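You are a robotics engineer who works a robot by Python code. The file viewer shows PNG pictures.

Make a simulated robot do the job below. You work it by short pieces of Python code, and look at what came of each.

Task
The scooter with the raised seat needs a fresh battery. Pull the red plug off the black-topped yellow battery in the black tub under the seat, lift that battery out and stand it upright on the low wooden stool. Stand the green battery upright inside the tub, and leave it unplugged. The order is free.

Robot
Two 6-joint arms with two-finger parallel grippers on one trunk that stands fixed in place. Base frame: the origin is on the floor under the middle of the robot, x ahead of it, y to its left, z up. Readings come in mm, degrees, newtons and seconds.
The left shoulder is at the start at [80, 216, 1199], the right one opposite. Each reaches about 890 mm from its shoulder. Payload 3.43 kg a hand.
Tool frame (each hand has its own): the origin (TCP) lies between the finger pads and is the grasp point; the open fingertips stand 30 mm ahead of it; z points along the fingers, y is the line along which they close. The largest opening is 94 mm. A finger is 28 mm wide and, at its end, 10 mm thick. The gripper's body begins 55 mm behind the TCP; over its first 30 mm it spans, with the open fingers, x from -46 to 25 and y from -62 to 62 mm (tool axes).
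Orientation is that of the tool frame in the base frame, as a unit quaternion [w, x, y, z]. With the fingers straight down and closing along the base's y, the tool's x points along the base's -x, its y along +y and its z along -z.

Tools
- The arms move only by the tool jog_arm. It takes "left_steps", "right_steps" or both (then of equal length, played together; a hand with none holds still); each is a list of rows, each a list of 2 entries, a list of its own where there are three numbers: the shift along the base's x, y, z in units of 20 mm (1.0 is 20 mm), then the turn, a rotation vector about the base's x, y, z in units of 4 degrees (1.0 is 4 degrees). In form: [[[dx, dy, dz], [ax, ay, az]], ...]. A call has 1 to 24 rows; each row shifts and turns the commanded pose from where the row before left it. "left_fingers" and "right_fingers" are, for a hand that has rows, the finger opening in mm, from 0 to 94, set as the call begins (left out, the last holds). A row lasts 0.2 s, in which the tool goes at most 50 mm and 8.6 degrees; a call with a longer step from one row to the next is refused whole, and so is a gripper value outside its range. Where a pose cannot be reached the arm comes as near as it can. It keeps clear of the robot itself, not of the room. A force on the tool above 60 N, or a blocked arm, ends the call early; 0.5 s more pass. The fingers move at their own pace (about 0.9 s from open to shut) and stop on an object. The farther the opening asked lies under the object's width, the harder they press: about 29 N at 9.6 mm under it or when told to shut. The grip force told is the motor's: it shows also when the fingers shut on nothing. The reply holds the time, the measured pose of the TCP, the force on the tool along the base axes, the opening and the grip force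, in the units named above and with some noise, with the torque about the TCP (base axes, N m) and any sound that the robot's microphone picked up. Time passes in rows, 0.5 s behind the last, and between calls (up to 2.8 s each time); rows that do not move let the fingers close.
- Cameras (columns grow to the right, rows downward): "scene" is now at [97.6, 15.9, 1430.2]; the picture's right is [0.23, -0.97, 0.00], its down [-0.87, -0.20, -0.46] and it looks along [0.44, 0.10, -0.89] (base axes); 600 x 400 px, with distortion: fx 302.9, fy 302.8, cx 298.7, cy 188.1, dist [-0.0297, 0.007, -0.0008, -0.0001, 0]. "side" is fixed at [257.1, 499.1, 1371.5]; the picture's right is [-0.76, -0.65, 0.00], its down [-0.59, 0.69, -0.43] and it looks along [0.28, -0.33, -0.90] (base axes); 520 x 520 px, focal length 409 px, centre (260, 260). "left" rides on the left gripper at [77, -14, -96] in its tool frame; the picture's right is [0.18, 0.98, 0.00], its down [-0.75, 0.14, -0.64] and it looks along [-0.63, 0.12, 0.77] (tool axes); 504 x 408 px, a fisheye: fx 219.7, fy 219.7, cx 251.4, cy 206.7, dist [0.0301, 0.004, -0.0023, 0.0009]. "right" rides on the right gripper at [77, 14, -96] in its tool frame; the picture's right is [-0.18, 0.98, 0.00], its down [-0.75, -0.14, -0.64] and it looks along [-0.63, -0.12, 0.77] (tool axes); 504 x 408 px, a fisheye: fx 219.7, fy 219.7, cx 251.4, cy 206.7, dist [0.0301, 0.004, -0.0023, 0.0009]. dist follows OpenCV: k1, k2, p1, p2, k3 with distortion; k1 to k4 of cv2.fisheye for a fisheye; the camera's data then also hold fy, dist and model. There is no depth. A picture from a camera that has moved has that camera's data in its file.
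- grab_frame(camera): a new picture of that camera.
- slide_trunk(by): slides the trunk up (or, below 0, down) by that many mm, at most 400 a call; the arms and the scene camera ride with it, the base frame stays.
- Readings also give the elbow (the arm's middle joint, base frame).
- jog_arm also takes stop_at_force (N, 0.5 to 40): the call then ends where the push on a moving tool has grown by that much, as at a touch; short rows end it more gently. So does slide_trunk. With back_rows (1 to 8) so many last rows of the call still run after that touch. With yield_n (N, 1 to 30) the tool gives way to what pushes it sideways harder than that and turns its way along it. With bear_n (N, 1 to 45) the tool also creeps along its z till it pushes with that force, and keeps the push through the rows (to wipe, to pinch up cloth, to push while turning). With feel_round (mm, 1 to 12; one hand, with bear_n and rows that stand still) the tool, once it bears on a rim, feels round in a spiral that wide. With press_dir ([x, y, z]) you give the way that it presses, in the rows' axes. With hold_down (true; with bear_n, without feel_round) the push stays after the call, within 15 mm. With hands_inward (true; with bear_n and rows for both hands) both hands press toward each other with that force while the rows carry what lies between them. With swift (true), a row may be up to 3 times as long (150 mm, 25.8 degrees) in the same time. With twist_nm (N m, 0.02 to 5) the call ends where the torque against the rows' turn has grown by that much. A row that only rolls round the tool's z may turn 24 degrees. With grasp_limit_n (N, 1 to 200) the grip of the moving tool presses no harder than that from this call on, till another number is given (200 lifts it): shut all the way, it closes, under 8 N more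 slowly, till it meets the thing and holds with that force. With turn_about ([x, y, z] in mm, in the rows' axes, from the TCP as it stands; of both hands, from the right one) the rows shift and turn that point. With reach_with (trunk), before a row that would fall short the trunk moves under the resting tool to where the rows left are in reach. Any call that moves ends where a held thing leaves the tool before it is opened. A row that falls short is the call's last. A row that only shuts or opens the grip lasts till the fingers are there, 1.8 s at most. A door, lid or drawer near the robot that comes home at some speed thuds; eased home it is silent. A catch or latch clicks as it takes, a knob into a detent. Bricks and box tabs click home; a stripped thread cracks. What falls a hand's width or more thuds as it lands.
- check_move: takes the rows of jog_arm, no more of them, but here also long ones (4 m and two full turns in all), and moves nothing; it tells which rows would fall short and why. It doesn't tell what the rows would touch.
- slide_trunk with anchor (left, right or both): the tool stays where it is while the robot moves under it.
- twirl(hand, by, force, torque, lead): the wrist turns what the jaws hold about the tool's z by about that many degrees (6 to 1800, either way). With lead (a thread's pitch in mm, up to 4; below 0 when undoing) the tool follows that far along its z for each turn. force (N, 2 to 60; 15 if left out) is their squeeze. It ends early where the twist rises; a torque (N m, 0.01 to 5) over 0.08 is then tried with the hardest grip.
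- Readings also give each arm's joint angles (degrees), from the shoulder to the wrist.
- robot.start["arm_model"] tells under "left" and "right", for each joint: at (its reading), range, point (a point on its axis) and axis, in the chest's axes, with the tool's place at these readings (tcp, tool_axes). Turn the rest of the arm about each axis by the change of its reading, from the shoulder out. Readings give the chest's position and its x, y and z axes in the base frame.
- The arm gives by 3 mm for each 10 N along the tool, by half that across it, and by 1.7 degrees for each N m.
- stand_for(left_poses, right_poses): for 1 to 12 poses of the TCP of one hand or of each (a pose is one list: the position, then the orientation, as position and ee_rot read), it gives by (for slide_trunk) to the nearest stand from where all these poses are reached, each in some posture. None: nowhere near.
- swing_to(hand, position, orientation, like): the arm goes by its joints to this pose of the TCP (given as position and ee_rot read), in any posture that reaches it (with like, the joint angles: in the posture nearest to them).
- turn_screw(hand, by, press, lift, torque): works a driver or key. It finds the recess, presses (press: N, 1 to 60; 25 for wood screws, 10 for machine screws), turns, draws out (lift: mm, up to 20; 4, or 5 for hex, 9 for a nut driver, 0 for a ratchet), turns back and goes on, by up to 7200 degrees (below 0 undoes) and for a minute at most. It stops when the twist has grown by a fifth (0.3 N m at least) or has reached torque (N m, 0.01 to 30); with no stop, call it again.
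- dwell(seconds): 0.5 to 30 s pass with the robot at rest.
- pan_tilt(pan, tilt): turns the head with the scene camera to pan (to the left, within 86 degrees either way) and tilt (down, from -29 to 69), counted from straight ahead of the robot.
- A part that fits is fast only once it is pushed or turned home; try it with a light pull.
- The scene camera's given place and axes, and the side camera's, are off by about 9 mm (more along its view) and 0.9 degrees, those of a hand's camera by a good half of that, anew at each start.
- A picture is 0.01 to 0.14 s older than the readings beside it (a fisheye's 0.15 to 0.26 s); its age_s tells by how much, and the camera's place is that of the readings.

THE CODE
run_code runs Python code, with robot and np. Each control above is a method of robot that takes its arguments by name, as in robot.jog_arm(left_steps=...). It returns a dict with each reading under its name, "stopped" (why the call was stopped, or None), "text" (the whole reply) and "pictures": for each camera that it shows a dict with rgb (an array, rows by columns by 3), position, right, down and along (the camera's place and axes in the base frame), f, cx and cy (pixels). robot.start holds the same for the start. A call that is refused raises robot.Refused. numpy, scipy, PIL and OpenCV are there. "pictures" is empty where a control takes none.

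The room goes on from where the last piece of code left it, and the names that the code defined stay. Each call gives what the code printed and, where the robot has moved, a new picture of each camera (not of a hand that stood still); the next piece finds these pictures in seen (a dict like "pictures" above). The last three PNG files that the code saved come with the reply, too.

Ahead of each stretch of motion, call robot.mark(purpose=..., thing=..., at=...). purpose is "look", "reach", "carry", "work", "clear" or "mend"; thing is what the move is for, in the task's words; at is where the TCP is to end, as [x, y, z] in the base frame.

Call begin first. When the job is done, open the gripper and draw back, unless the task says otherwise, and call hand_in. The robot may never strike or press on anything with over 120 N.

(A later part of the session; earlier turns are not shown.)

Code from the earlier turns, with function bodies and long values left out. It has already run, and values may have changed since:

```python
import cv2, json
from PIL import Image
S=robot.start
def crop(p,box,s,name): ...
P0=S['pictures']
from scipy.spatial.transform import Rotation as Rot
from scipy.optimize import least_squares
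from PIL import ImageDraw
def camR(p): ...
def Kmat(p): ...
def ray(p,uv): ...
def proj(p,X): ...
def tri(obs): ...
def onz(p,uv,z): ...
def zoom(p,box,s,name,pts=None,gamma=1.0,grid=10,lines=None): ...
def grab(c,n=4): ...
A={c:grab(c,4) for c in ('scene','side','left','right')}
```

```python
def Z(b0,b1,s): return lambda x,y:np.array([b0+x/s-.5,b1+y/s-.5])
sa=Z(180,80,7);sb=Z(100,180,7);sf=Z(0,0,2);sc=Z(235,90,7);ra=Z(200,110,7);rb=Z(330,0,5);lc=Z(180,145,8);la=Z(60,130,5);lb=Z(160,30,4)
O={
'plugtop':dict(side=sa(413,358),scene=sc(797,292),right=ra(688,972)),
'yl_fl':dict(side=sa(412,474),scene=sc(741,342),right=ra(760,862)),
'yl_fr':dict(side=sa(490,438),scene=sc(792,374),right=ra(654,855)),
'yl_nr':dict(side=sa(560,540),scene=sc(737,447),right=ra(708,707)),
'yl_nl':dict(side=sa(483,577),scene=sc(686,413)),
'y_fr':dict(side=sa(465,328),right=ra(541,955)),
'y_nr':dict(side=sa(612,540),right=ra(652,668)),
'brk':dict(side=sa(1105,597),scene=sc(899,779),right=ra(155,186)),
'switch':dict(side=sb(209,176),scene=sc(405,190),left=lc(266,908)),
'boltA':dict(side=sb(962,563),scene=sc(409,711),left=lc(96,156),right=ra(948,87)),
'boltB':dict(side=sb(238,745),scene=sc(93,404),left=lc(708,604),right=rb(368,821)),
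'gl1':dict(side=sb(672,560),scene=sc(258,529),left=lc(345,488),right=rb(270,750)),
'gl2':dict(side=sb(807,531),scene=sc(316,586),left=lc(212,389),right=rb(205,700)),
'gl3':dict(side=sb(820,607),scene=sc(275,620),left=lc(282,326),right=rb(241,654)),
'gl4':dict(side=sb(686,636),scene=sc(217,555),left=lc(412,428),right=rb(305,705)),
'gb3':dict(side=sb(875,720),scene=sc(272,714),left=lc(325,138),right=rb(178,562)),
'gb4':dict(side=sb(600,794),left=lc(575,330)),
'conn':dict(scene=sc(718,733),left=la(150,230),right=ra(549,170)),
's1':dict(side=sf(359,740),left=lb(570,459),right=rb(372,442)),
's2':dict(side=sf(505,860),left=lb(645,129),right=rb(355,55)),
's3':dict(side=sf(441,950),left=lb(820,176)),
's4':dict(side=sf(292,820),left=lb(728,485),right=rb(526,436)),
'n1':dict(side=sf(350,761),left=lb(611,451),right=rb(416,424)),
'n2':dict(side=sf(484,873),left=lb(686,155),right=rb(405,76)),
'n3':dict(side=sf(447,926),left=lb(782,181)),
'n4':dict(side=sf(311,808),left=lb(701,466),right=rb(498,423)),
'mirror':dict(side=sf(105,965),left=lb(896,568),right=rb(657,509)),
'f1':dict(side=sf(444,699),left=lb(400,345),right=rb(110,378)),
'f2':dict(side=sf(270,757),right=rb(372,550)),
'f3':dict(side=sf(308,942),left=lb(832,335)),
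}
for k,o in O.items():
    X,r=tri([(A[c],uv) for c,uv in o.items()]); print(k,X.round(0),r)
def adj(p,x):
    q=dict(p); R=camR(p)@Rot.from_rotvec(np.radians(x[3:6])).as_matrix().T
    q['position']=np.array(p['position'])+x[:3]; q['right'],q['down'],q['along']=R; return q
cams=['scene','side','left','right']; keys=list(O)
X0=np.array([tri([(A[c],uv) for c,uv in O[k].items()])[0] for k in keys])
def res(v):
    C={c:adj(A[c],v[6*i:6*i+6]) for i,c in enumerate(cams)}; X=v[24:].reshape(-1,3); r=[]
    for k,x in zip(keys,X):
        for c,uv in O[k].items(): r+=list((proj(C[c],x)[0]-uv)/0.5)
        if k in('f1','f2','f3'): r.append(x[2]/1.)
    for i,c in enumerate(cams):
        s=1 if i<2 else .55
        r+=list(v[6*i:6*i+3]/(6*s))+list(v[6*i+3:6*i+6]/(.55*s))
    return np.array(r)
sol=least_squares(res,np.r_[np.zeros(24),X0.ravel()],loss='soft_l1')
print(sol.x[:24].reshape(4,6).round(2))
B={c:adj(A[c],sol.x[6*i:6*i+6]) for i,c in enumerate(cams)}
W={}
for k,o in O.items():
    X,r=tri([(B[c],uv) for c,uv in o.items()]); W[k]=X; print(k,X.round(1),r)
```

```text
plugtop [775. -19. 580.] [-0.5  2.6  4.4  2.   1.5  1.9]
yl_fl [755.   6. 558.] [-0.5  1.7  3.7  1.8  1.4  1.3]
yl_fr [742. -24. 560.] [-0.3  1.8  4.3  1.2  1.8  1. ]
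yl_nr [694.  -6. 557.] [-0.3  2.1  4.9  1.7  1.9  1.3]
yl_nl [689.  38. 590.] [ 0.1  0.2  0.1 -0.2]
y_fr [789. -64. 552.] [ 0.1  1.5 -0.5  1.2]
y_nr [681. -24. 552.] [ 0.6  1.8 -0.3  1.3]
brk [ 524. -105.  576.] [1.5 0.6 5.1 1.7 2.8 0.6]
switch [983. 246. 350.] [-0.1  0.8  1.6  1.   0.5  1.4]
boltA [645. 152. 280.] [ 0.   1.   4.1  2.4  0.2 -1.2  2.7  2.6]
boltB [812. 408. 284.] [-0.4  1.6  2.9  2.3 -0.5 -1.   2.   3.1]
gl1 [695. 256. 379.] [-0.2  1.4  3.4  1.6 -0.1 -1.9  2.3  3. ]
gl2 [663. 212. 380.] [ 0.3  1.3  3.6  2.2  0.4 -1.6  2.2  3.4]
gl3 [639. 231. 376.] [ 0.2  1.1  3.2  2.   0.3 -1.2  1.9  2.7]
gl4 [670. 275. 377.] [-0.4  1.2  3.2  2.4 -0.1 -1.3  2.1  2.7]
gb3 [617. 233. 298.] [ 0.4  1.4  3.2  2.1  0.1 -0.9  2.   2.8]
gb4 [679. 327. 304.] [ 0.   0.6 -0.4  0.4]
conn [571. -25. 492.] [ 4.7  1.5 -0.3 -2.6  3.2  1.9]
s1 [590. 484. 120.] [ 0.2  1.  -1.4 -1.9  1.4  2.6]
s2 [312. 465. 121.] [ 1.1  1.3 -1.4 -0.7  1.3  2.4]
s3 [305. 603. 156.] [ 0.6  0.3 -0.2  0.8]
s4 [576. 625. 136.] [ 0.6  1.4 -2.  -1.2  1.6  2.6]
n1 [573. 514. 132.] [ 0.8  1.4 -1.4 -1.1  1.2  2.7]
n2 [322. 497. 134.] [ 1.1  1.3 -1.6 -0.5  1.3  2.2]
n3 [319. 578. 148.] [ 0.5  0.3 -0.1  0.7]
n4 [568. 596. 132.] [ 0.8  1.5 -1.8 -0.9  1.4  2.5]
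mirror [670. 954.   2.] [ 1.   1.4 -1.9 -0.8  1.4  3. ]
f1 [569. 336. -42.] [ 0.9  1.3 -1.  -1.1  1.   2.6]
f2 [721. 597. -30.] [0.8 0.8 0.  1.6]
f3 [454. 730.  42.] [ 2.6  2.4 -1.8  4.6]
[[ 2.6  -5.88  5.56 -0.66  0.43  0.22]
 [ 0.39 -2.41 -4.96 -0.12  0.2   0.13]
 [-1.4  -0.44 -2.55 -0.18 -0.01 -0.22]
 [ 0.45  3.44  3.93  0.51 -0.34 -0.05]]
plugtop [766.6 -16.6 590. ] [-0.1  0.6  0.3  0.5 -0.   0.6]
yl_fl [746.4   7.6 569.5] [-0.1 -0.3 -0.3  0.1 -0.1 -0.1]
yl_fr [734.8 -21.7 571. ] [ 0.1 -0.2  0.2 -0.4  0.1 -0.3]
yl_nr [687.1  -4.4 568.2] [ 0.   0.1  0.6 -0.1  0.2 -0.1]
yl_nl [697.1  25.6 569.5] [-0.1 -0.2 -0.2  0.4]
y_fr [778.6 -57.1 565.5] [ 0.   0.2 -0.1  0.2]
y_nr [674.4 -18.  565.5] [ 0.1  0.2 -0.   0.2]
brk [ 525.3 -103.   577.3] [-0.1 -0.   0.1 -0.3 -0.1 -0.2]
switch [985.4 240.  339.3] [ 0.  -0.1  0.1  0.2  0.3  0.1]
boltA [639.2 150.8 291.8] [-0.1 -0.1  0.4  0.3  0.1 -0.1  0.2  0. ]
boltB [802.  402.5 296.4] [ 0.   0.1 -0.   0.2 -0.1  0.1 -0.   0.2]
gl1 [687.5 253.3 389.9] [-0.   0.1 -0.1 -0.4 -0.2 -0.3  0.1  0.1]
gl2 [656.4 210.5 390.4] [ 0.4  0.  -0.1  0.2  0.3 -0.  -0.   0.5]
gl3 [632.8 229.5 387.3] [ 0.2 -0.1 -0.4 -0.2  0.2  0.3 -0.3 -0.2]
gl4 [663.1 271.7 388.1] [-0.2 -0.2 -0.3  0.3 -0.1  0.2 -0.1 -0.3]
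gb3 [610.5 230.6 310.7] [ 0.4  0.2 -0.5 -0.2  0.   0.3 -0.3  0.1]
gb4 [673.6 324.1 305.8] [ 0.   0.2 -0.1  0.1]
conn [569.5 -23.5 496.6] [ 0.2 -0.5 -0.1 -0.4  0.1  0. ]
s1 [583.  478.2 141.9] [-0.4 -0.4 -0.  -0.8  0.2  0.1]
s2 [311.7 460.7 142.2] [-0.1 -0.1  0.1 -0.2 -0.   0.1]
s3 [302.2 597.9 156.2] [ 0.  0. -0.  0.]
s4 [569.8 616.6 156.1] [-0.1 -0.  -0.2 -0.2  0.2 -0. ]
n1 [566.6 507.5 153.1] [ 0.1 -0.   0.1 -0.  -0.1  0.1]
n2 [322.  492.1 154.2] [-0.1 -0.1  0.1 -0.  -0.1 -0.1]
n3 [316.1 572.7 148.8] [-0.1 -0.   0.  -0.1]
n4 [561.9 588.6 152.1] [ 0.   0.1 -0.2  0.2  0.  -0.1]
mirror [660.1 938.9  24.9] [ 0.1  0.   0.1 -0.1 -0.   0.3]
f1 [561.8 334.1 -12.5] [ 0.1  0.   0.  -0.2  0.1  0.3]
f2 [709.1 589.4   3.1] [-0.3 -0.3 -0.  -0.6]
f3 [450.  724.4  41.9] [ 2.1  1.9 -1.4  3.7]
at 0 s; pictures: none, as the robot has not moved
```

```python
for k in ('f3','s1','s2'): O.pop(k)
keys=list(O); X0=np.array([W[k] for k in keys])
sol=least_squares(res,np.r_[np.zeros(24),X0.ravel()],loss='soft_l1')
CX={c:sol.x[6*i:6*i+6] for i,c in enumerate(cams)}; print(CX)
B={c:adj(A[c],CX[c]) for c in cams}
for k,o in O.items():
    X,r=tri([(B[c],uv) for c,uv in o.items()]); W[k]=X; print(k,X.round(1),np.abs(r).max())
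rim=[('side',sa(*p)) for p in [(130,180),(400,122),(700,62),(770,60),(830,110),(900,260),(958,385),(962,450),(900,490),(700,535),(450,590),(300,622),(200,615),(150,530),(110,370),(82,240),(95,200)]]
rim+=[('scene',sc(*p)) for p in [(485,270),(520,222),(620,145),(720,75),(750,62),(800,90),(900,170),(520,335),(600,405)]]
rim+=[('right',ra(*p)) for p in [(55,1050),(150,820),(240,640),(300,570),(400,535),(500,550),(650,600),(830,670)]]
def sdf(P,v):
    cx,cy,z,a,hl,hw,r=v[:7]; c,s=np.cos(np.radians(a)),np.sin(np.radians(a)); d=P[:2]-[cx,cy]
    q=np.abs([c*d[0]+s*d[1],-s*d[0]+c*d[1]])-[hl-r,hw-r]
    return np.linalg.norm(np.maximum(q,0))+min(q.max(),0)-r
f=least_squares(lambda v:[sdf(onz(B[c],uv,v[2]),v) for c,uv in rim],[700,-30,630,55,140,100,30])
print(f.x.round(1),f.fun.round(1)); TUB=f.x
zoom(B['scene'],(150,0,480,240),3,'a.png',gamma=.7)
zoom(B['side'],(0,0,260,200),4,'b.png',gamma=.6)
zoom(B['right'],(0,0,504,408),2,'c.png',gamma=.6,grid=20)
```

```text
{'scene': array([ 2.79106293, -5.52327708,  5.09382933, -0.63160182,  0.43606512,
        0.21646175]), 'side': array([ 0.22567233, -1.80411245, -5.48896033, -0.14524489,  0.18743533,
        0.11135744]), 'left': array([-1.11038613, -0.86131559, -2.15825391, -0.0952631 ,  0.01358597,
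       -0.18552749]), 'right': array([ 0.21907785,  4.15968272,  4.25996587,  0.53672482, -0.32998178,
       -0.05509948])}
plugtop [765.8 -15.8 590.6] 0.6
yl_fl [745.7   8.3 570.1] 0.3
yl_fr [734.1 -20.9 571.7] 0.4
yl_nr [686.4  -3.6 568.9] 0.6
yl_nl [696.4  26.3 570.2] 0.4
y_fr [777.7 -56.2 566.2] 0.2
y_nr [673.8 -17.2 566.1] 0.2
brk [ 524.9 -102.   577.9] 0.3
switch [984.2 240.5 340.4] 0.2
boltA [638.5 151.5 293. ] 0.4
boltB [801.1 402.8 297.8] 0.2
gl1 [686.8 253.8 391. ] 0.4
gl2 [655.8 211.  391.5] 0.5
gl3 [632.1 230.  388.4] 0.4
gl4 [662.5 272.1 389.2] 0.3
gb3 [609.9 231.1 312. ] 0.5
gb4 [672.7 324.5 307.4] 0.2
conn [569.2 -22.6 497.2] 0.5
s3 [302.1 597.9 158.3] 0.0
s4 [569.2 616.4 158.1] 0.3
n1 [566.  507.6 155. ] 0.1
n2 [321.8 492.2 156.1] 0.1
n3 [316.  572.7 150.9] 0.1
n4 [561.3 588.6 154.1] 0.2
mirror [659.1 937.7  28. ] 0.3
f1 [561.2 334.6 -10.2] 0.3
f2 [708.2 589.2   5.5] 0.6
[721.5 -21.6 632.7  57.1 133.9 101.2  31.2] [ 1.6  1.5  0.1 -0.1 -0.5  0.   0.3 -0.1 -0.6 -1.1 -2.2 -3.3  0.   3.1
  0.9 -0.8  2.2 -1.4 -1.5 -1.2 -3.   2.5 -1.7 -3.9  4.5  5.3  0.5  1.5
 -0.2 -1.4 -0.8  0.1  0.5 -0.9]
at 0 s; pictures: a.png, b.png, c.png
```

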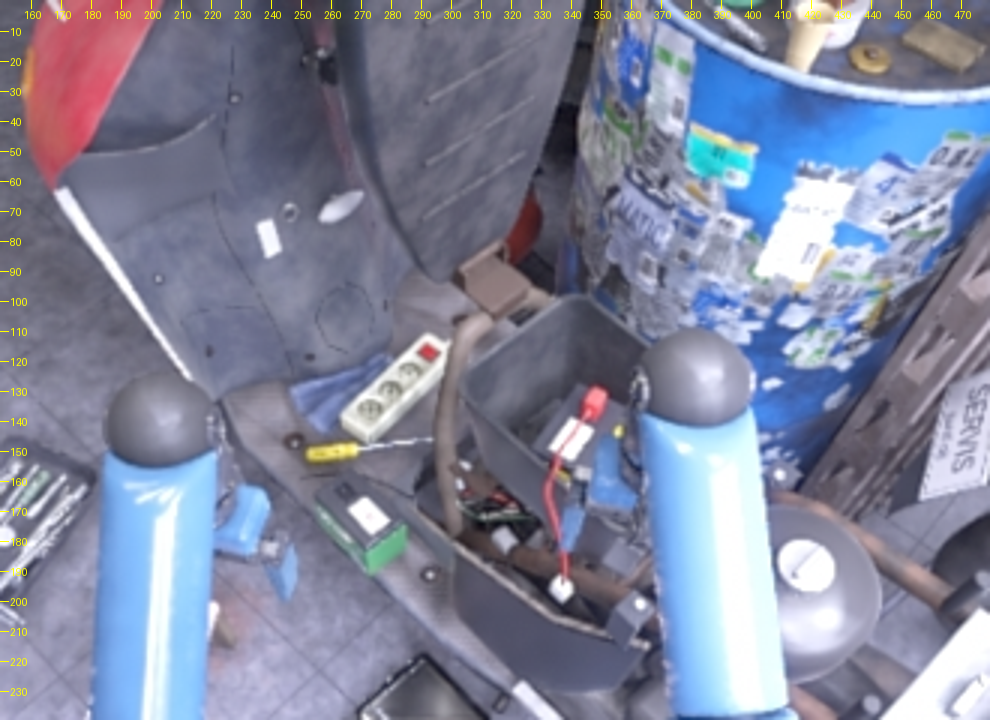

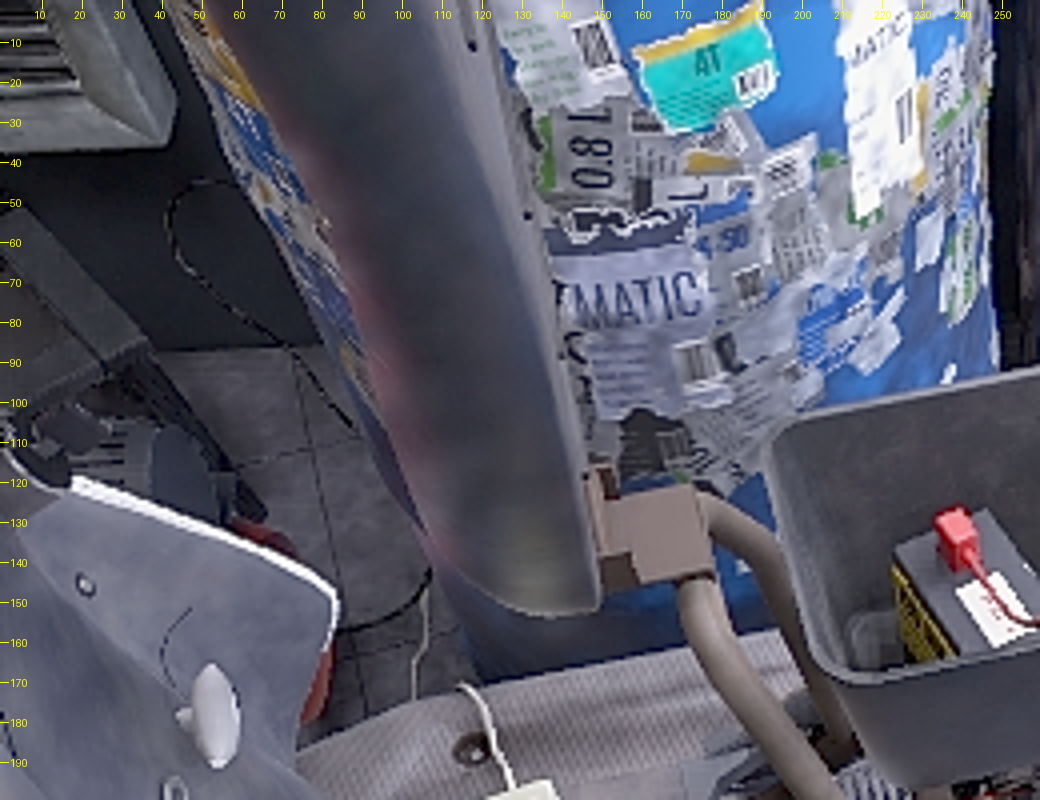

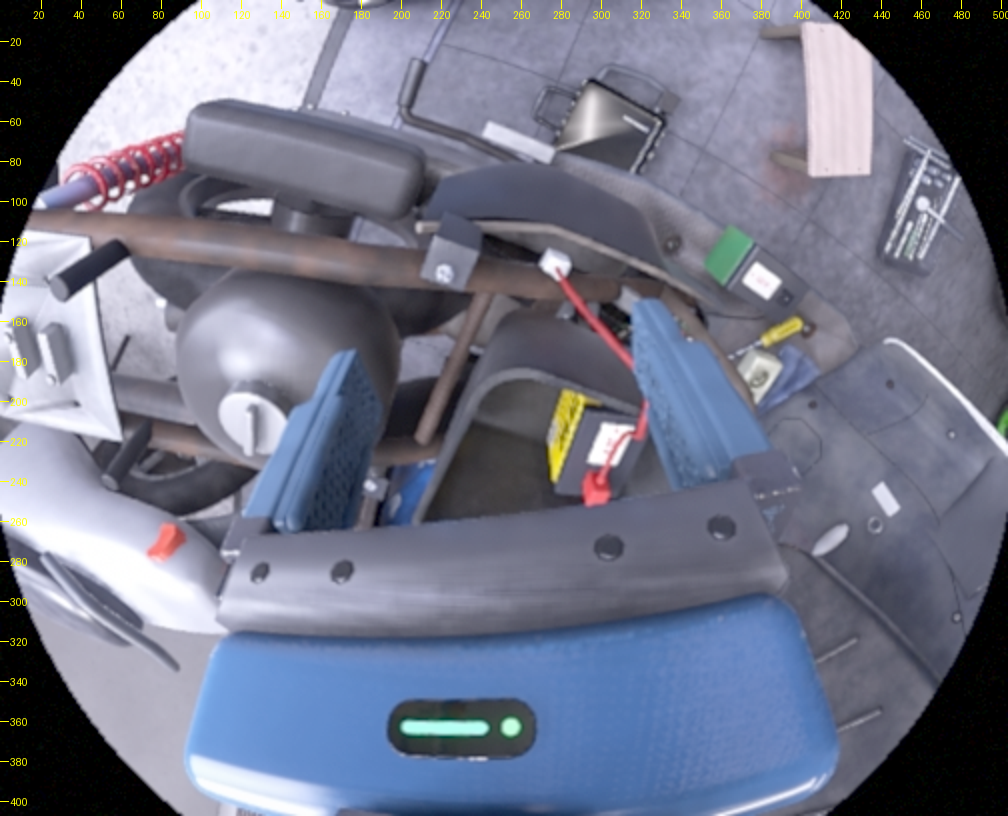

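```python
zoom(B['side'],(300,20,520,260),4,'a.png',gamma=.7)
zoom(B['scene'],(340,140,600,380),4,'b.png',gamma=.8)
zoom(B['left'],(0,0,504,408),2,'c.png',gamma=.6,grid=20)
```

```text
at 0 s; pictures: a.png, b.png, c.png
```

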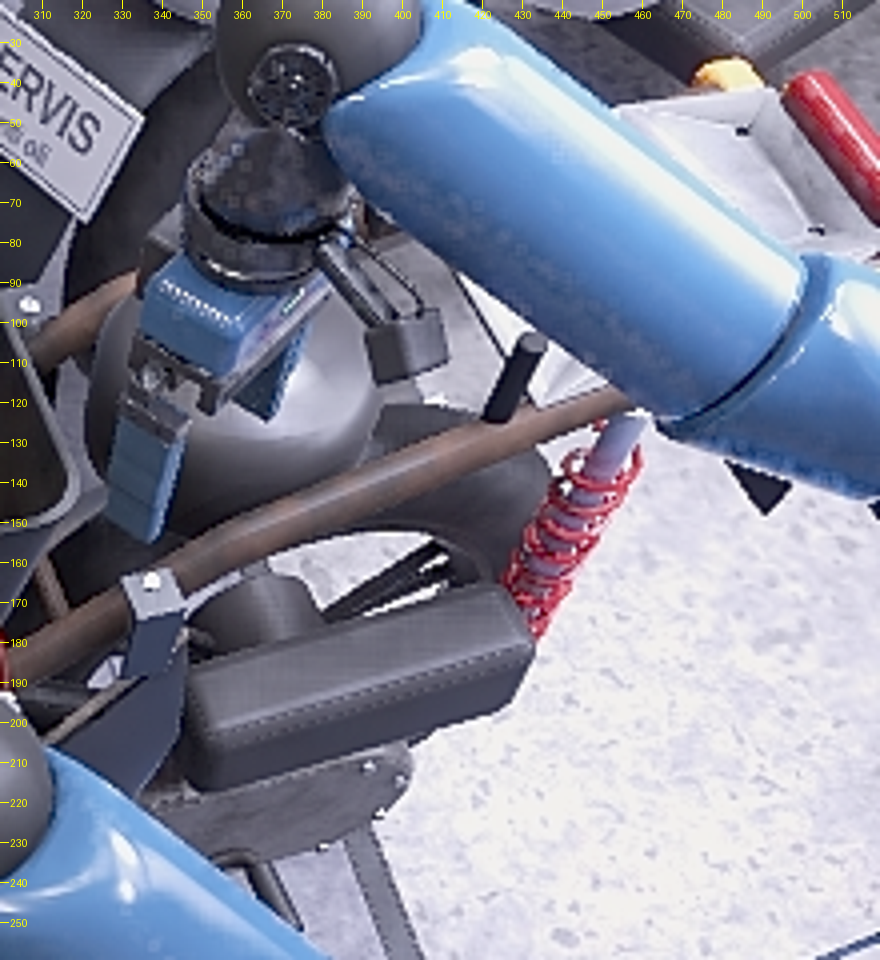

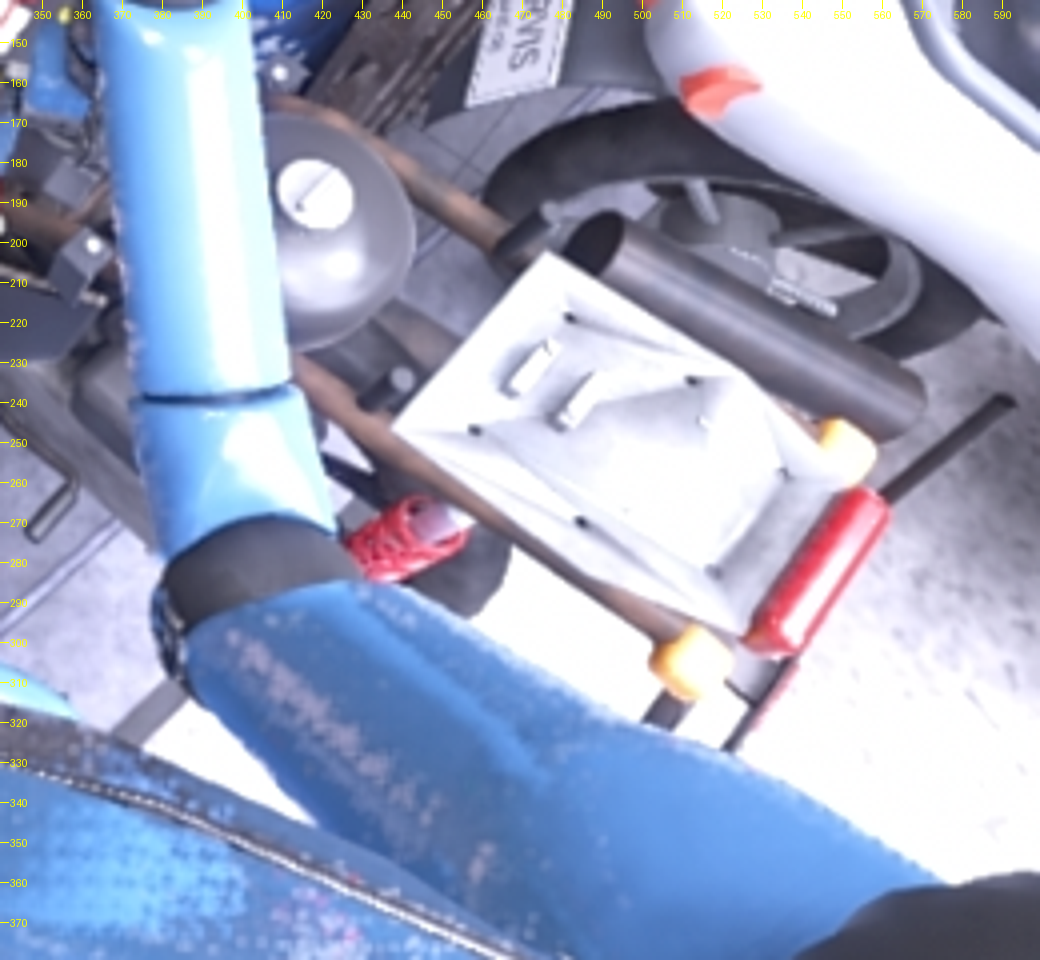

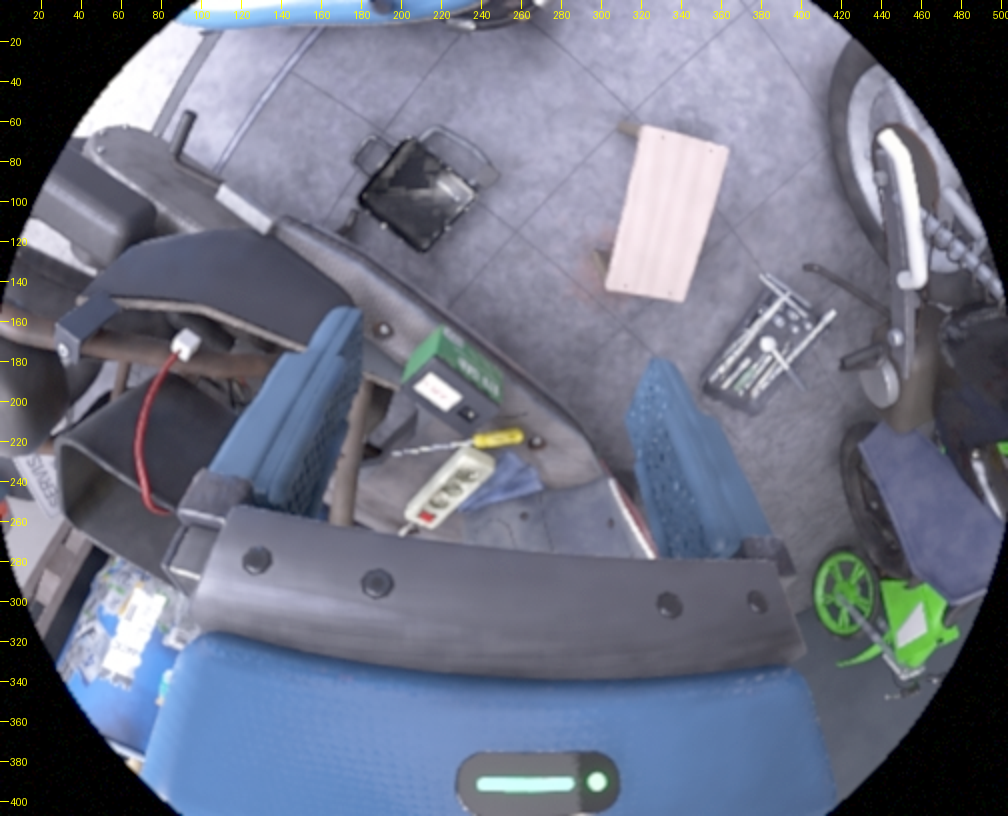

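```python
s2=Z(300,20,4);c2=Z(340,140,4);lf=Z(0,0,2);rf=Z(0,0,2);s3=Z(0,0,4);c3=Z(150,0,3)
def T(name,**o):
    X,r=tri([(B[c],uv) for c,uv in o.items()]); W[name]=X
    d=X[:2]-TUB[:2]; print(name,X.round(0),'u,v',np.round([d@[.543,.84],d@[-.84,.543]]),np.abs(r).max()); return X
T('post',side=s2(532,343),scene=c2(402,378),right=rf(60,290))
T('postb',side=s2(497,418),scene=c2(368,405),right=rf(120,250))
T('cap',scene=c2(315,192),right=rf(252,425))
T('brk2',side=sa(892,113),scene=c2(280,74),right=rf(373,486))
T('tail',side=s2(803,88),scene=c2(860,505))
T('air',side=s2(195,680),right=rf(410,180),left=lf(110,245))
T('hinge1',side=s3(712,574),scene=c3(505,315))
T('hinge2',side=s3(695,485),scene=c3(531,290))
T('hinge3',side=s3(640,583),scene=c3(467,283))
T('seatbolt',side=s3(527,215),scene=c3(425,218))
T('seatbolt2',side=s3(473,45),scene=c3(425,165))
T('panel1',scene=sc(695,815),right=ra(540,32),left=la(210,123))
T('panel2',scene=sc(905,877),right=ra(68,30),left=lf(80,300))
T('tubefoot',side=sb(885,410),scene=sc(465,612),left=lf(372,385))
T('camL',side=sf(812,212),scene=sc(860,675))
# tub floor far edge
for p in [(240,515),(560,440),(700,422),(750,450),(225,570)]:
    X=onz(B['side'],sa(*p),483); d=X[:2]-TUB[:2]; print(X.round(),np.round([d@[.543,.84],d@[-.84,.543]]))
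def box(v):
    cx,cy,zt,a,L,Wd,H=v; u=np.array([np.cos(np.radians(a)),np.sin(np.radians(a)),0]); w=np.array([-u[1],u[0],0]); c=np.array([cx,cy,zt])
    return lambda i,j,k=0:c+i*L/2*u+j*Wd/2*w-np.array([0,0,k*H])
def boxlines(v):
    b=box(v); q=[(1,1),(1,-1),(-1,-1),(-1,1),(1,1)]
    return [[b(*x,0) for x in q],[b(*x,1) for x in q]]+[[b(*x,0),b(*x,1)] for x in q[:4]]
gobs=[('side',sb(545,548),(1,-1,0)),('side',sb(568,700),(1,1,0)),('side',sb(860,632),(-1,1,0)),('side',sb(826,485),(-1,-1,0)),('side',sb(875,720),(-1,1,1)),('side',sb(600,794),(1,1,1)),
('left',lc(325,138),(-1,1,1)),('left',lc(575,330),(1,1,1)),('right',rb(178,562),(-1,1,1)),('right',rb(108,660),(-1,-1,1)),('right',rb(247,615),(-1,1,0)),('right',rb(168,722),(-1,-1,0)),('right',rb(375,718),(1,1,0)),('scene',sc(272,714),(-1,1,1)),('scene',sc(135,520),(1,1,0)),('scene',sc(215,462),(1,-1,0))]
f=least_squares(lambda v:np.concatenate([proj(B[c],box(v)(*k))[0]-uv for c,uv,k in gobs]),[668,254,390,54,113,70,85]); print(f.x.round(1),f.fun.round(1)); GB=f.x
YB=np.array([738,-4,568,-20.5,113,68,85.])
zoom(B['side'],(160,100,330,310),5,'a.png',gamma=.6,lines=boxlines(GB)+boxlines(YB))
zoom(B['right'],(240,100,420,270),6,'b.png',gamma=.6,lines=boxlines(GB)+boxlines(YB))
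```

```text
post [ 427. -300.  682.] u,v [-394.   96.] 0.6
postb [ 427. -302.  622.] u,v [-395.   95.] 0.9
cap [ 568. -244.  653.] u,v [-270.    9.] 0.2
brk2 [ 718. -231.  579.] u,v [-177. -111.] 0.7
tail [ 405. -580.  693.] u,v [-641.  -37.] 0.6
air [ 479. -136.  455.] u,v [-228.  142.] 6.0
hinge1 [848. 112. 598.] u,v [181. -34.] 0.9
hinge2 [880.  86. 625.] u,v [176. -75.] 1.3
hinge3 [849. 161. 634.] u,v [222.  -8.] 1.8
seatbolt [810. 174. 867.] u,v [212.  32.] 27.4
seatbolt2 [811. 173. 939.] u,v [212.  30.] 34.2
panel1 [548. -18. 448.] u,v [-91. 148.] 1.2
panel2 [ 505. -122.  521.] u,v [-202.  127.] 1.1
tubefoot [692. 141. 345.] u,v [120. 113.] 2.4
camL [411. -47. 873.] u,v [-190.  247.] 0.7
[835.  15. 483.] [ 92. -76.]
[765. -96. 483.] [-38. -77.]
[ 730. -139.  483.] [-94. -70.]
[ 706. -141.  483.] [-109.  -51.]
[821.  38. 483.] [104. -51.]
[669.1 257.5 391.3  55.6 110.3  65.3  82.6] [-1.   0.6  0.   1.   0.1  0.8 -0.3  0.2  0.3  0.2  0.6 -0.9 -0.1  0.
 -1.3  0.4 -1.1  0.1  0.1 -0.1 -0.1 -0.1  0.8  0.   1.  -0.  -0.2 -0.1
  0.3  0.2  1.5 -0.7]
at 0 s; pictures: a.png, b.png
```

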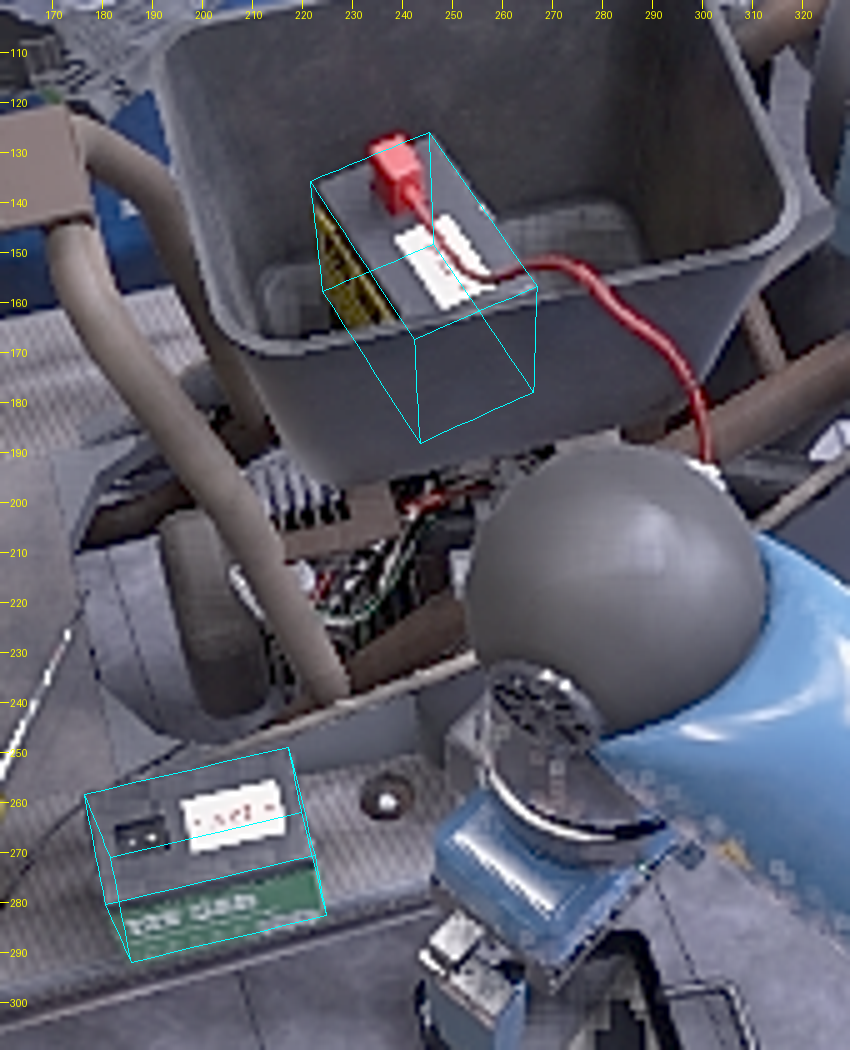

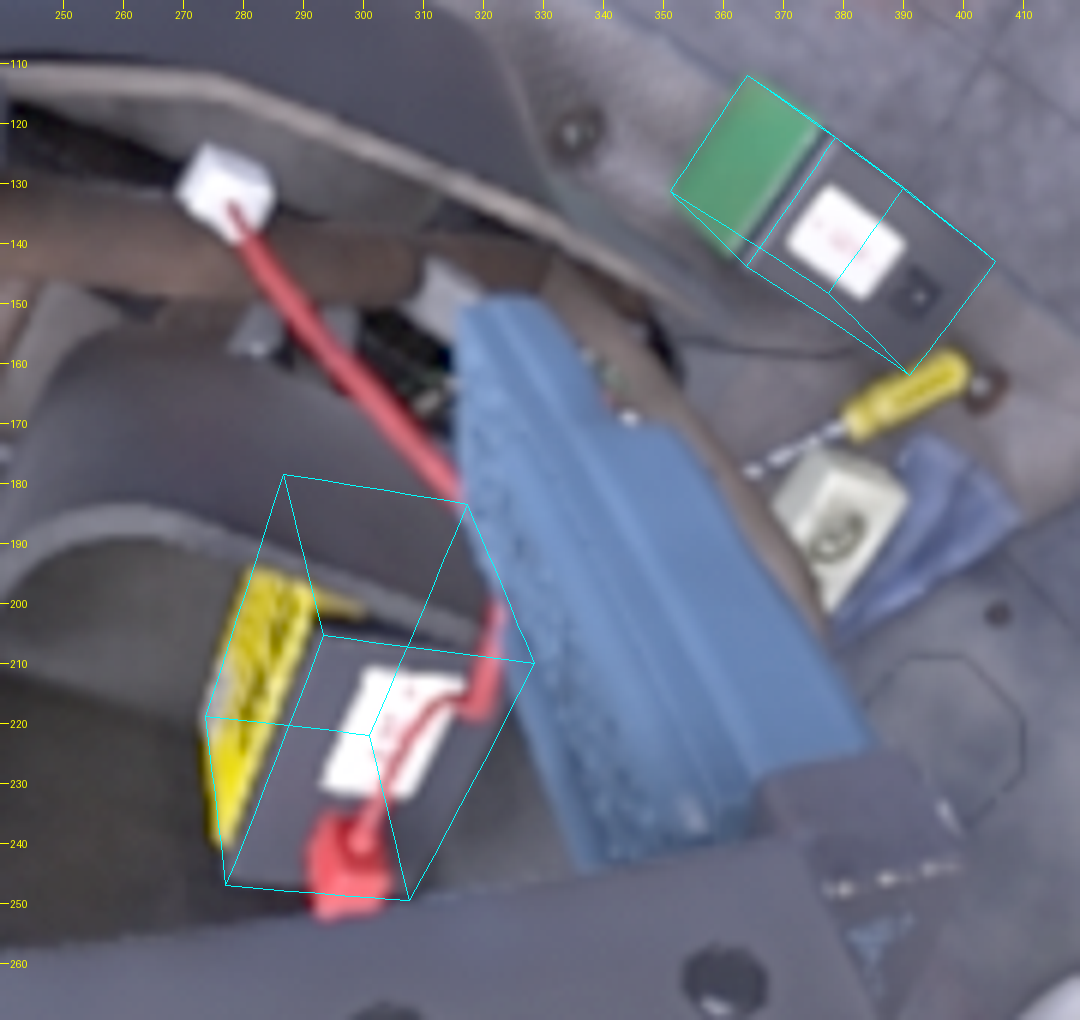

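```python
U=np.array([np.cos(np.radians(57)),np.sin(np.radians(57)),0]);V=np.array([-U[1],U[0],0]);C0=np.array([TUB[0],TUB[1],0])
def uvz(X): X=np.asarray(X,float); return np.stack([(X-C0)@U,(X-C0)@V,X[...,2]],-1)
def xyz(u,v,z): return C0+u*U+v*V+[0,0,z]
def onu(p,uv,u):
    o,d=ray(p,uv); return o+d*(u-(o-C0)@U)/(d@U)
for p in [(345,0),(352,100),(375,180),(400,245),(430,280),(578,0),(540,150),(505,240)]:
    X=onu(B['scene'],c3(*p),218); print('seat',X.round(),uvz(X).round())
def onv(p,uv,v):
    o,d=ray(p,uv); return o+d*(v-(o-C0)@V)/(d@V)
for p in [(480,0),(520,150),(565,330),(598,600),(215,0),(330,280),(440,560)]:
    print('seat side',[uvz(onv(B['side'],s3(*p),v)).round() for v in (0,120)])
tr={'side':[sa(*p) for p in [(432,408),(470,470),(510,515),(545,528),(590,515),(635,507),(680,522),(720,565),(790,620),(830,675),(848,740),(848,790)]],
'scene':[sc(*p) for p in [(778,335),(745,380),(712,425),(692,470),(683,520),(693,570),(712,630),(723,690),(718,733)]],
'right':[ra(*p) for p in [(700,910),(730,830),(760,775),(795,748),(830,755),(845,740),(862,640),(815,515),(700,385),(620,280),(549,170)]]}
def dpoly(q,P):
    P=np.array(P);a=P[:-1];b=P[1:];t=np.clip(((q-a)*(b-a)).sum(1)/((b-a)**2).sum(1),0,1);return np.linalg.norm(a+t[:,None]*(b-a)-q,axis=1).min()
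L=[]
for uv in tr['side']:
    zs=np.arange(480,700,1.);e=[sum(dpoly(proj(B[c],onz(B['side'],uv,z))[0],tr[c])**2 for c in('scene','right')) for z in zs]
    X=onz(B['side'],uv,zs[np.argmin(e)]);L.append(X);print('lead',X.round(),uvz(X).round(),round(min(e),1))
L.append(W['conn']);print(np.linalg.norm(np.diff(L,axis=0),axis=1).sum())
AM=S['arm_model']
def fk(h,q,zc):
    m=AM[h];pts=np.array(m['point']+[m['tcp']],float);ax=np.array(m['axis'],float);R=np.array(m['tool_axes']).T
    for i in range(7):
        if i==2: continue
        r=Rot.from_rotvec(ax[i]/np.linalg.norm(ax[i])*np.radians(q[i]-m['at'][i])).as_matrix()
        pts[i+1:]=(pts[i+1:]-pts[i])@r.T+pts[i];ax[i+1:]=ax[i+1:]@r.T;R=r@R
    return pts+[0,0,zc],R
def ik(h,p,R,zc,q0):
    idx=[0,1,3,4,5,6]
    def f(x):
        q=np.zeros(7);q[idx]=x;P,Rr=fk(h,q,zc);return np.r_[P[-1]-p,200*Rot.from_matrix(Rr@R.T).as_rotvec()]
    lo=[-200,-200,12.5,-200,-200,-400];r=least_squares(f,np.maximum(np.array(q0)[idx],np.array(lo)+1),bounds=(lo,[200,200,200,200,200,400]));q=np.zeros(7);q[idx]=r.x
    return q,np.linalg.norm(r.fun)
def ori(xdir,tiltdir,tilt):
    a=np.radians(xdir);x=np.array([np.cos(a),np.sin(a),0]);z=np.array([0,0,-1.]);R=np.c_[x,np.cross(z,x),z]
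    t=np.radians(tiltdir);axis=np.array([np.sin(t),-np.cos(t),0])
    return Rot.from_rotvec(axis*np.radians(tilt)).as_matrix()@R
def quat(R): q=Rot.from_matrix(R).as_quat();return [q[3],*q[:3]]
def Rq(q): return Rot.from_quat([*q[1:],q[0]]).as_matrix()
np.set_printoptions(suppress=True,linewidth=160)
for zc in (900,940,980):
    print('zc',zc)
    for n,h,p,R,q0 in [('plug20','right',[766,-16,604],ori(159.5,-20.5,20),[-20,60,0,40,0,-80,40]),('plug28','right',[766,-16,604],ori(159.5,-20.5,28),[-20,60,0,40,0,-80,40]),
      ('yel','left',[738,-4,555],ori(-10.5,-10.5,17),[-18,60,0,40,0,-80,-170]),('yelup','left',[738,-4,730],ori(-10.5,-10.5,17),[-18,60,0,40,0,-80,-170]),('out','left',[620,90,725],ori(-4,-4,17),[-18,60,0,40,0,-80,-170]),
      ('stool','left',[430,545,226],ori(60,60,17),[40,20,0,40,0,-40,-160]),('green','left',[669,257,378],ori(55.6,55.6,17),[0,20,0,40,0,-40,-120])]:
        q,e=ik(h,p,R,zc,q0);print(n,q.round(),round(e,1),fk(h,q,zc)[0][3].round())
```

```text
seat [ 729.  234. 1032.] [ 218.  133. 1032.]
seat [727. 235. 952.] [218. 135. 952.]
seat [742. 225. 863.] [218. 118. 863.]
seat [763. 211. 769.] [218.  92. 769.]
seat [797. 189. 693.] [218.  52. 693.]
seat [958.  85. 920.] [ 218. -141.  920.]
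seat [933. 101. 770.] [ 218. -110.  770.]
seat [895. 125. 673.] [218. -66. 673.]
seat side [array([212.,  -0., 966.]), array([ 207.,  120., 1037.])]
seat side [array([214.,   0., 903.]), array([208., 120., 986.])]
seat side [array([219.,   0., 812.]), array([212., 120., 911.])]
seat side [array([247.,  -0., 632.]), array([235., 120., 763.])]
seat side [array([305.,  -0., 982.]), array([ 283.,  120., 1051.])]
seat side [array([310.,  -0., 861.]), array([287., 120., 951.])]
seat side [array([318.,   0., 687.]), array([294., 120., 808.])]
lead [753. -11. 581.] [ 26. -21. 581.] 3.3
lead [726.  -1. 577.] [ 20.   7. 577.] 0.0
lead [700.   7. 582.] [ 13.  34. 582.] 0.0
lead [680.  12. 595.] [  5.  53. 595.] 0.0
lead [660.  13. 618.] [ -5.  71. 618.] 0.0
lead [641.  12. 636.] [-15.  86. 636.] 0.2
lead [622.  13. 644.] [-25. 102. 644.] 1.1
lead [604.  14. 638.] [-34. 117. 638.] 0.6
lead [583.   3. 618.] [-55. 130. 618.] 1.1
lead [573. -10. 585.] [-71. 131. 585.] 0.4
lead [567. -18. 545.] [-82. 132. 545.] 0.0
lead [566. -23. 511.] [-86. 130. 511.] 0.1
334.8901113046119
zc 900
plug20 [-20.  64.   0.  37. -13. -86.  40.] 0.0 [ 401. -100.  772.]
plug28 [-21.  57.   0.  49. -18. -84.  40.] 0.0 [382. -97. 734.]
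yel [ -19.   54.    0.   48.   -3.  -85. -171.] 0.0 [379. 112. 720.]
yelup [ -19.   66.    0.   56.   -3. -105. -172.] 0.0 [407. 102. 788.]
out [ -14.   47.    0.  100.   -4. -129. -173.] 0.0 [359. 145. 678.]
stool [  41.   16.    0.   54.   -7.  -55. -158.] 0.0 [183. 305. 562.]
green [  -1.   35.    0.   52.  -14.  -78. -122.] 0.0 [320. 212. 626.]
zc 940
plug20 [-20.  63.   0.  31. -13. -79.  41.] 0.0 [ 400. -100.  810.]
plug28 [-21.  56.   0.  44. -19. -79.  42.] 0.0 [379. -99. 768.]
yel [ -19.   54.    0.   42.   -3.  -79. -171.] 0.0 [377. 112. 757.]
yelup [ -19.   62.    0.   56.   -3. -102. -172.] 0.0 [400. 104. 806.]
out [ -14.   42.    0.  100.   -4. -125. -172.] 0.0 [341. 150. 695.]
stool [  41.   22.    0.   36.   -8.  -43. -156.] 0.0 [210. 328. 619.]
green [  -1.   38.    0.   39.  -15.  -69. -119.] 0.0 [333. 212. 678.]
zc 980
plug20 [-20.  69.   0.  13. -14. -66.  44.] 0.6 [410. -96. 882.]
plug28 [-21.  56.   0.  36. -19. -72.  45.] 0.0 [379. -99. 808.]
yel [ -19.   55.    0.   31.   -3.  -70. -171.] 0.0 [382. 111. 805.]
yelup [ -19.   59.    0.   55.   -3.  -98. -172.] 0.0 [392. 107. 827.]
out [ -14.   38.    0.   99.   -3. -120. -172.] 0.0 [323. 154. 716.]
stool [  41.   31.    0.   13.  -12.  -26. -152.] 15.8 [244. 359. 688.]
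green [  -1.   48.    0.   13.  -18.  -52. -114.] 3.3 [373. 212. 765.]
at 0 s; pictures: none, as the robot has not moved
```

```python
from scipy.interpolate import CubicSpline, PchipInterpolator
from scipy.spatial.transform import Slerp
LAST=dict(S)
def pose(h,r=None):
    r=r or LAST; return np.array(r[h+'_position'],float),Rq(r[h+'_ee_rot'])
def path(wps,n=None,vmax=42,wmax=8.0,ramp=2.5):
    P=np.array([w[0] for w in wps],float);Rs=[w[1] for w in wps]
    seg=[max(np.linalg.norm(P[i+1]-P[i])/vmax,np.degrees(Rot.from_matrix(Rs[i+1]@Rs[i].T).magnitude())/wmax,1e-3) for i in range(len(P)-1)]
    t=np.r_[0,np.cumsum(seg)];sp=PchipInterpolator(t,P) if len(P)>2 else (lambda s:P[0]+np.outer(s/t[-1],P[1]-P[0]))
    sl=Slerp(t,Rot.from_matrix(Rs))
    def make(n):
        k=np.arange(n)+.5;w=np.minimum(1,np.minimum(k,n-k)/ramp+.1);s=np.clip(np.r_[0,np.cumsum(w)]/w.sum()*t[-1],0,t[-1])
        return sp(s),sl(s)
    if n is None:
        n=2
        while True:
            p,r=make(n)
            if np.linalg.norm(np.diff(p,axis=0),axis=1).max()<=min(vmax*1.12,49.5) and np.degrees((r[1:]*r[:-1].inv()).magnitude()).max()<=min(wmax*1.06,8.55):break
            n+=1
    p,r=make(n)
    rows=[[list(map(float,(p[i+1]-p[i])/20)),list(map(float,np.degrees((r[i+1]*r[i].inv()).as_rotvec())/4))] for i in range(n)]
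    return rows,p,r.as_matrix()
def show(r):
    global LAST
    LAST=r; print(r['text'])
def iktrace(h,p,Rs,zc,q0,every=1):
    q=np.array(q0,float);out=[]
    for i in range(len(p)):
        q,e=ik(h,p[i],Rs[i],zc,q);out.append(q)
        if i%every==0 or i==len(p)-1: print(i,p[i].round(),uvz(p[i]).round(),q.round(),round(e,1),'elbow',fk(h,q,zc)[0][3].round())
    return out
RP=ori(159.5,-20.5,21)
rows,p,Rs=path([pose('right'),([712,2,770],RP)],vmax=32)
iktrace('right',p,Rs,1198.6,S['right_joint angles'],2)
print(robot.check_move(right_steps=rows)['text'])
for zc in (1100,1000,940): print(ik('right',p[-1],RP,zc,[-20,60,0,40,0,-80,40]))
```

```text
0 [502. -63. 752.] [-155.  161.  752.] [ -20.   17.    0.   96.    0. -114.   20.] 0.0 elbow [ 214. -167.  864.]
2 [532. -54. 754.] [-130.  141.  754.] [ -20.   21.    0.   91.   -2. -110.   23.] 0.0 elbow [ 233. -159.  873.]
4 [592. -35. 760.] [-82. 101. 760.] [ -21.   28.    0.   80.   -5. -101.   29.] 0.0 elbow [ 269. -141.  897.]
6 [652. -17. 765.] [-34.  61. 765.] [-22.  37.   0.  66. -10. -91.  36.] 0.0 elbow [ 307. -122.  930.]
8 [703.  -1. 769.] [  7.  27. 769.] [-23.  46.   0.  48. -14. -80.  44.] 0.0 elbow [ 343. -103.  974.]
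9 [712.   2. 770.] [ 15.  21. 770.] [-23.  48.   0.  44. -15. -77.  45.] 0.0 elbow [350. -99. 985.]
every row is in reach
(array([-23.36930497,  49.87913026,   0.        ,  58.74161286, -14.39691387, -93.0737601 ,  41.11514383]), np.float64(3.0639553363372377e-13))
(array([ -23.36957471,   56.34361166,    0.        ,   64.51911397,  -14.88830425, -104.92100742,   37.98670181]), np.float64(2.973952835157233e-13))
(array([ -23.36968981,   61.78779683,    0.        ,   64.84874396,  -15.36970957, -110.49501756,   36.40504133]), np.float64(3.326158067430094e-12))
at 0 s; pictures: scene, side
```

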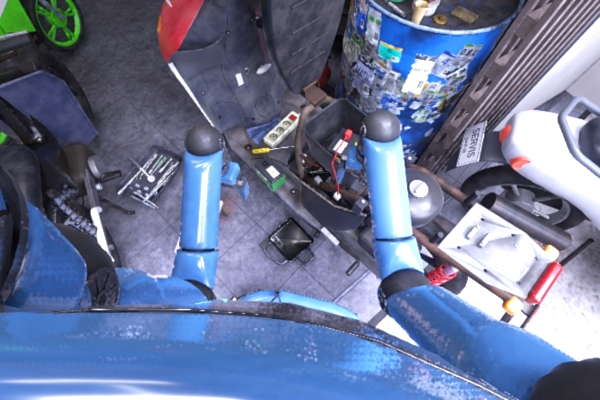

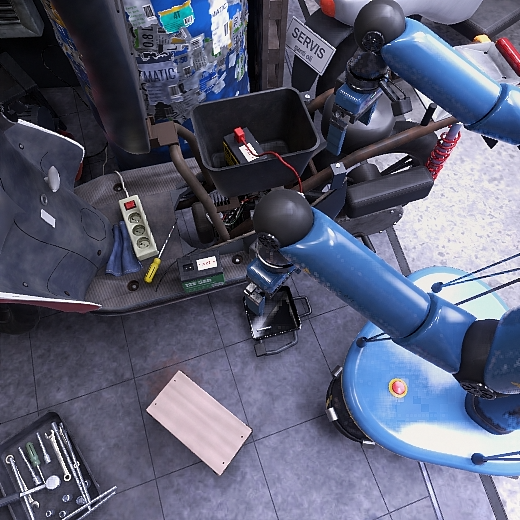

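```python
robot.mark(purpose='reach',thing='red plug',at=[766,-16,604])
show(robot.jog_arm(right_steps=rows,right_fingers=44))
R1=grab('right',3)
show(robot.slide_trunk(by=-258,anchor='right'))
```

```text
time_s: 2.2
left_position: [407.1, 279.7, 718.2]
left_ee_rot: [0.0, 0.001, 1.0, -0.001]
left_force: [0.4, -0.6, 0.4]
left_torque: [0.05, -0.05, 0.04]
left_opening: 94.3
left_grasp_force: 0.0
left_joint angles: [11.0, -1.7, 0.0, 114.7, 0.0, -112.9, -11.0]
left_elbow: [105.4, 220.8, 833.8]
right_position: [709.1, 1.3, 772.8]
right_ee_rot: [0.178, 0.175, 0.968, -0.031]
right_force: [0.3, -0.5, -0.9]
right_torque: [-0.03, 0.0, 0.03]
right_opening: 44.2
right_grasp_force: 0.1
right_joint angles: [-23.4, 47.2, 0.0, 46.6, -14.5, -78.7, 44.8]
right_elbow: [348.5, -98.6, 977.5]
right joints allow a turn about the tool's z of: [120.0, -210.0]
trunk travel left (down, up): [-531.0, 309.0]
chest position: [-0.3, 0.0, 1198.6]
chest axes: [[1.0, 0.0, -0.0002], [0.0, 1.0, -0.0001], [0.0002, 0.0001, 1.0]]
head pan, tilt: [13.2, 62.8]
time_s: 6.6
left_position: [406.3, 280.1, 463.8]
left_ee_rot: [0.0, 0.001, 1.0, -0.001]
left_force: [-0.4, 0.4, 0.7]
left_torque: [0.04, -0.01, -0.03]
left_opening: 94.3
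left_grasp_force: 0.1
left_joint angles: [11.0, -1.8, 0.0, 114.6, 0.0, -112.8, -11.0]
left_elbow: [105.5, 223.2, 578.7]
right_position: [709.9, 1.7, 773.4]
right_ee_rot: [0.18, 0.175, 0.968, -0.031]
right_force: [0.4, -0.3, -0.3]
right_torque: [-0.01, 0.01, 0.0]
right_opening: 44.2
right_grasp_force: 0.0
right_joint angles: [-23.4, 61.3, 0.0, 66.0, -15.2, -111.0, 36.3]
right_elbow: [386.6, -83.4, 802.2]
trunk travel left (down, up): [-273.0, 567.0]
chest position: [0.4, -0.8, 942.4]
chest axes: [[1.0, 0.0, -0.0002], [0.0, 1.0, -0.0001], [0.0002, 0.0001, 1.0]]
head pan, tilt: [13.2, 62.8]
at 7 s; pictures: scene, right, left, side
```

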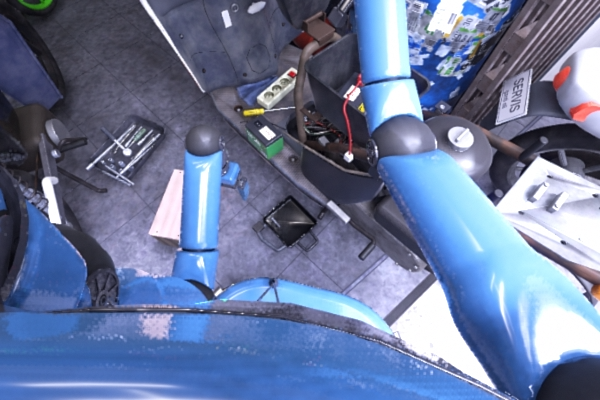

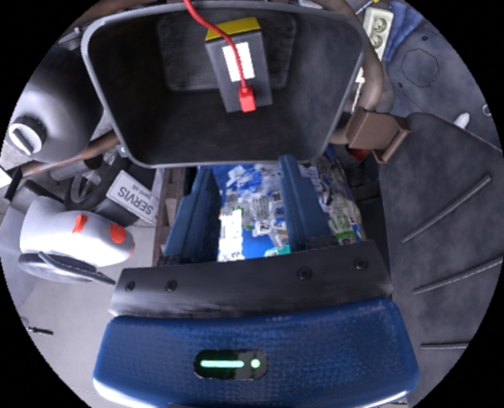

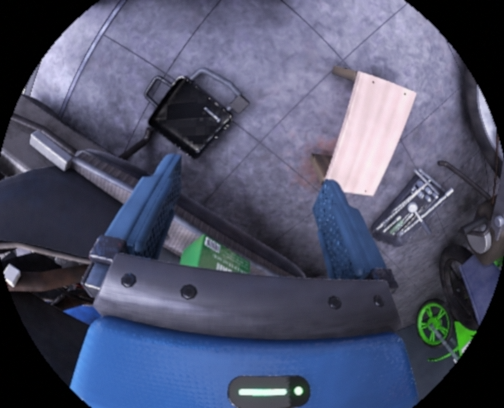

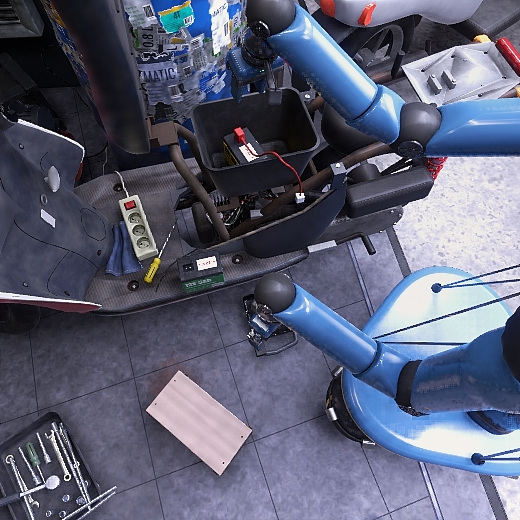

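```python
A2={c:grab(c,4) for c in ('scene','side','left','right')}
POSE2={h:pose(h) for h in ('left','right')}
zoom(A2['right'],(190,0,290,125),8,'a.png',gamma=.7)
zoom(A2['right'],(0,0,440,240),3,'b.png',gamma=.55,grid=20)
zoom(A2['left'],(160,40,460,290),4,'c.png',gamma=.8)
```

```text
at 7 s; pictures: a.png, b.png, c.png
```

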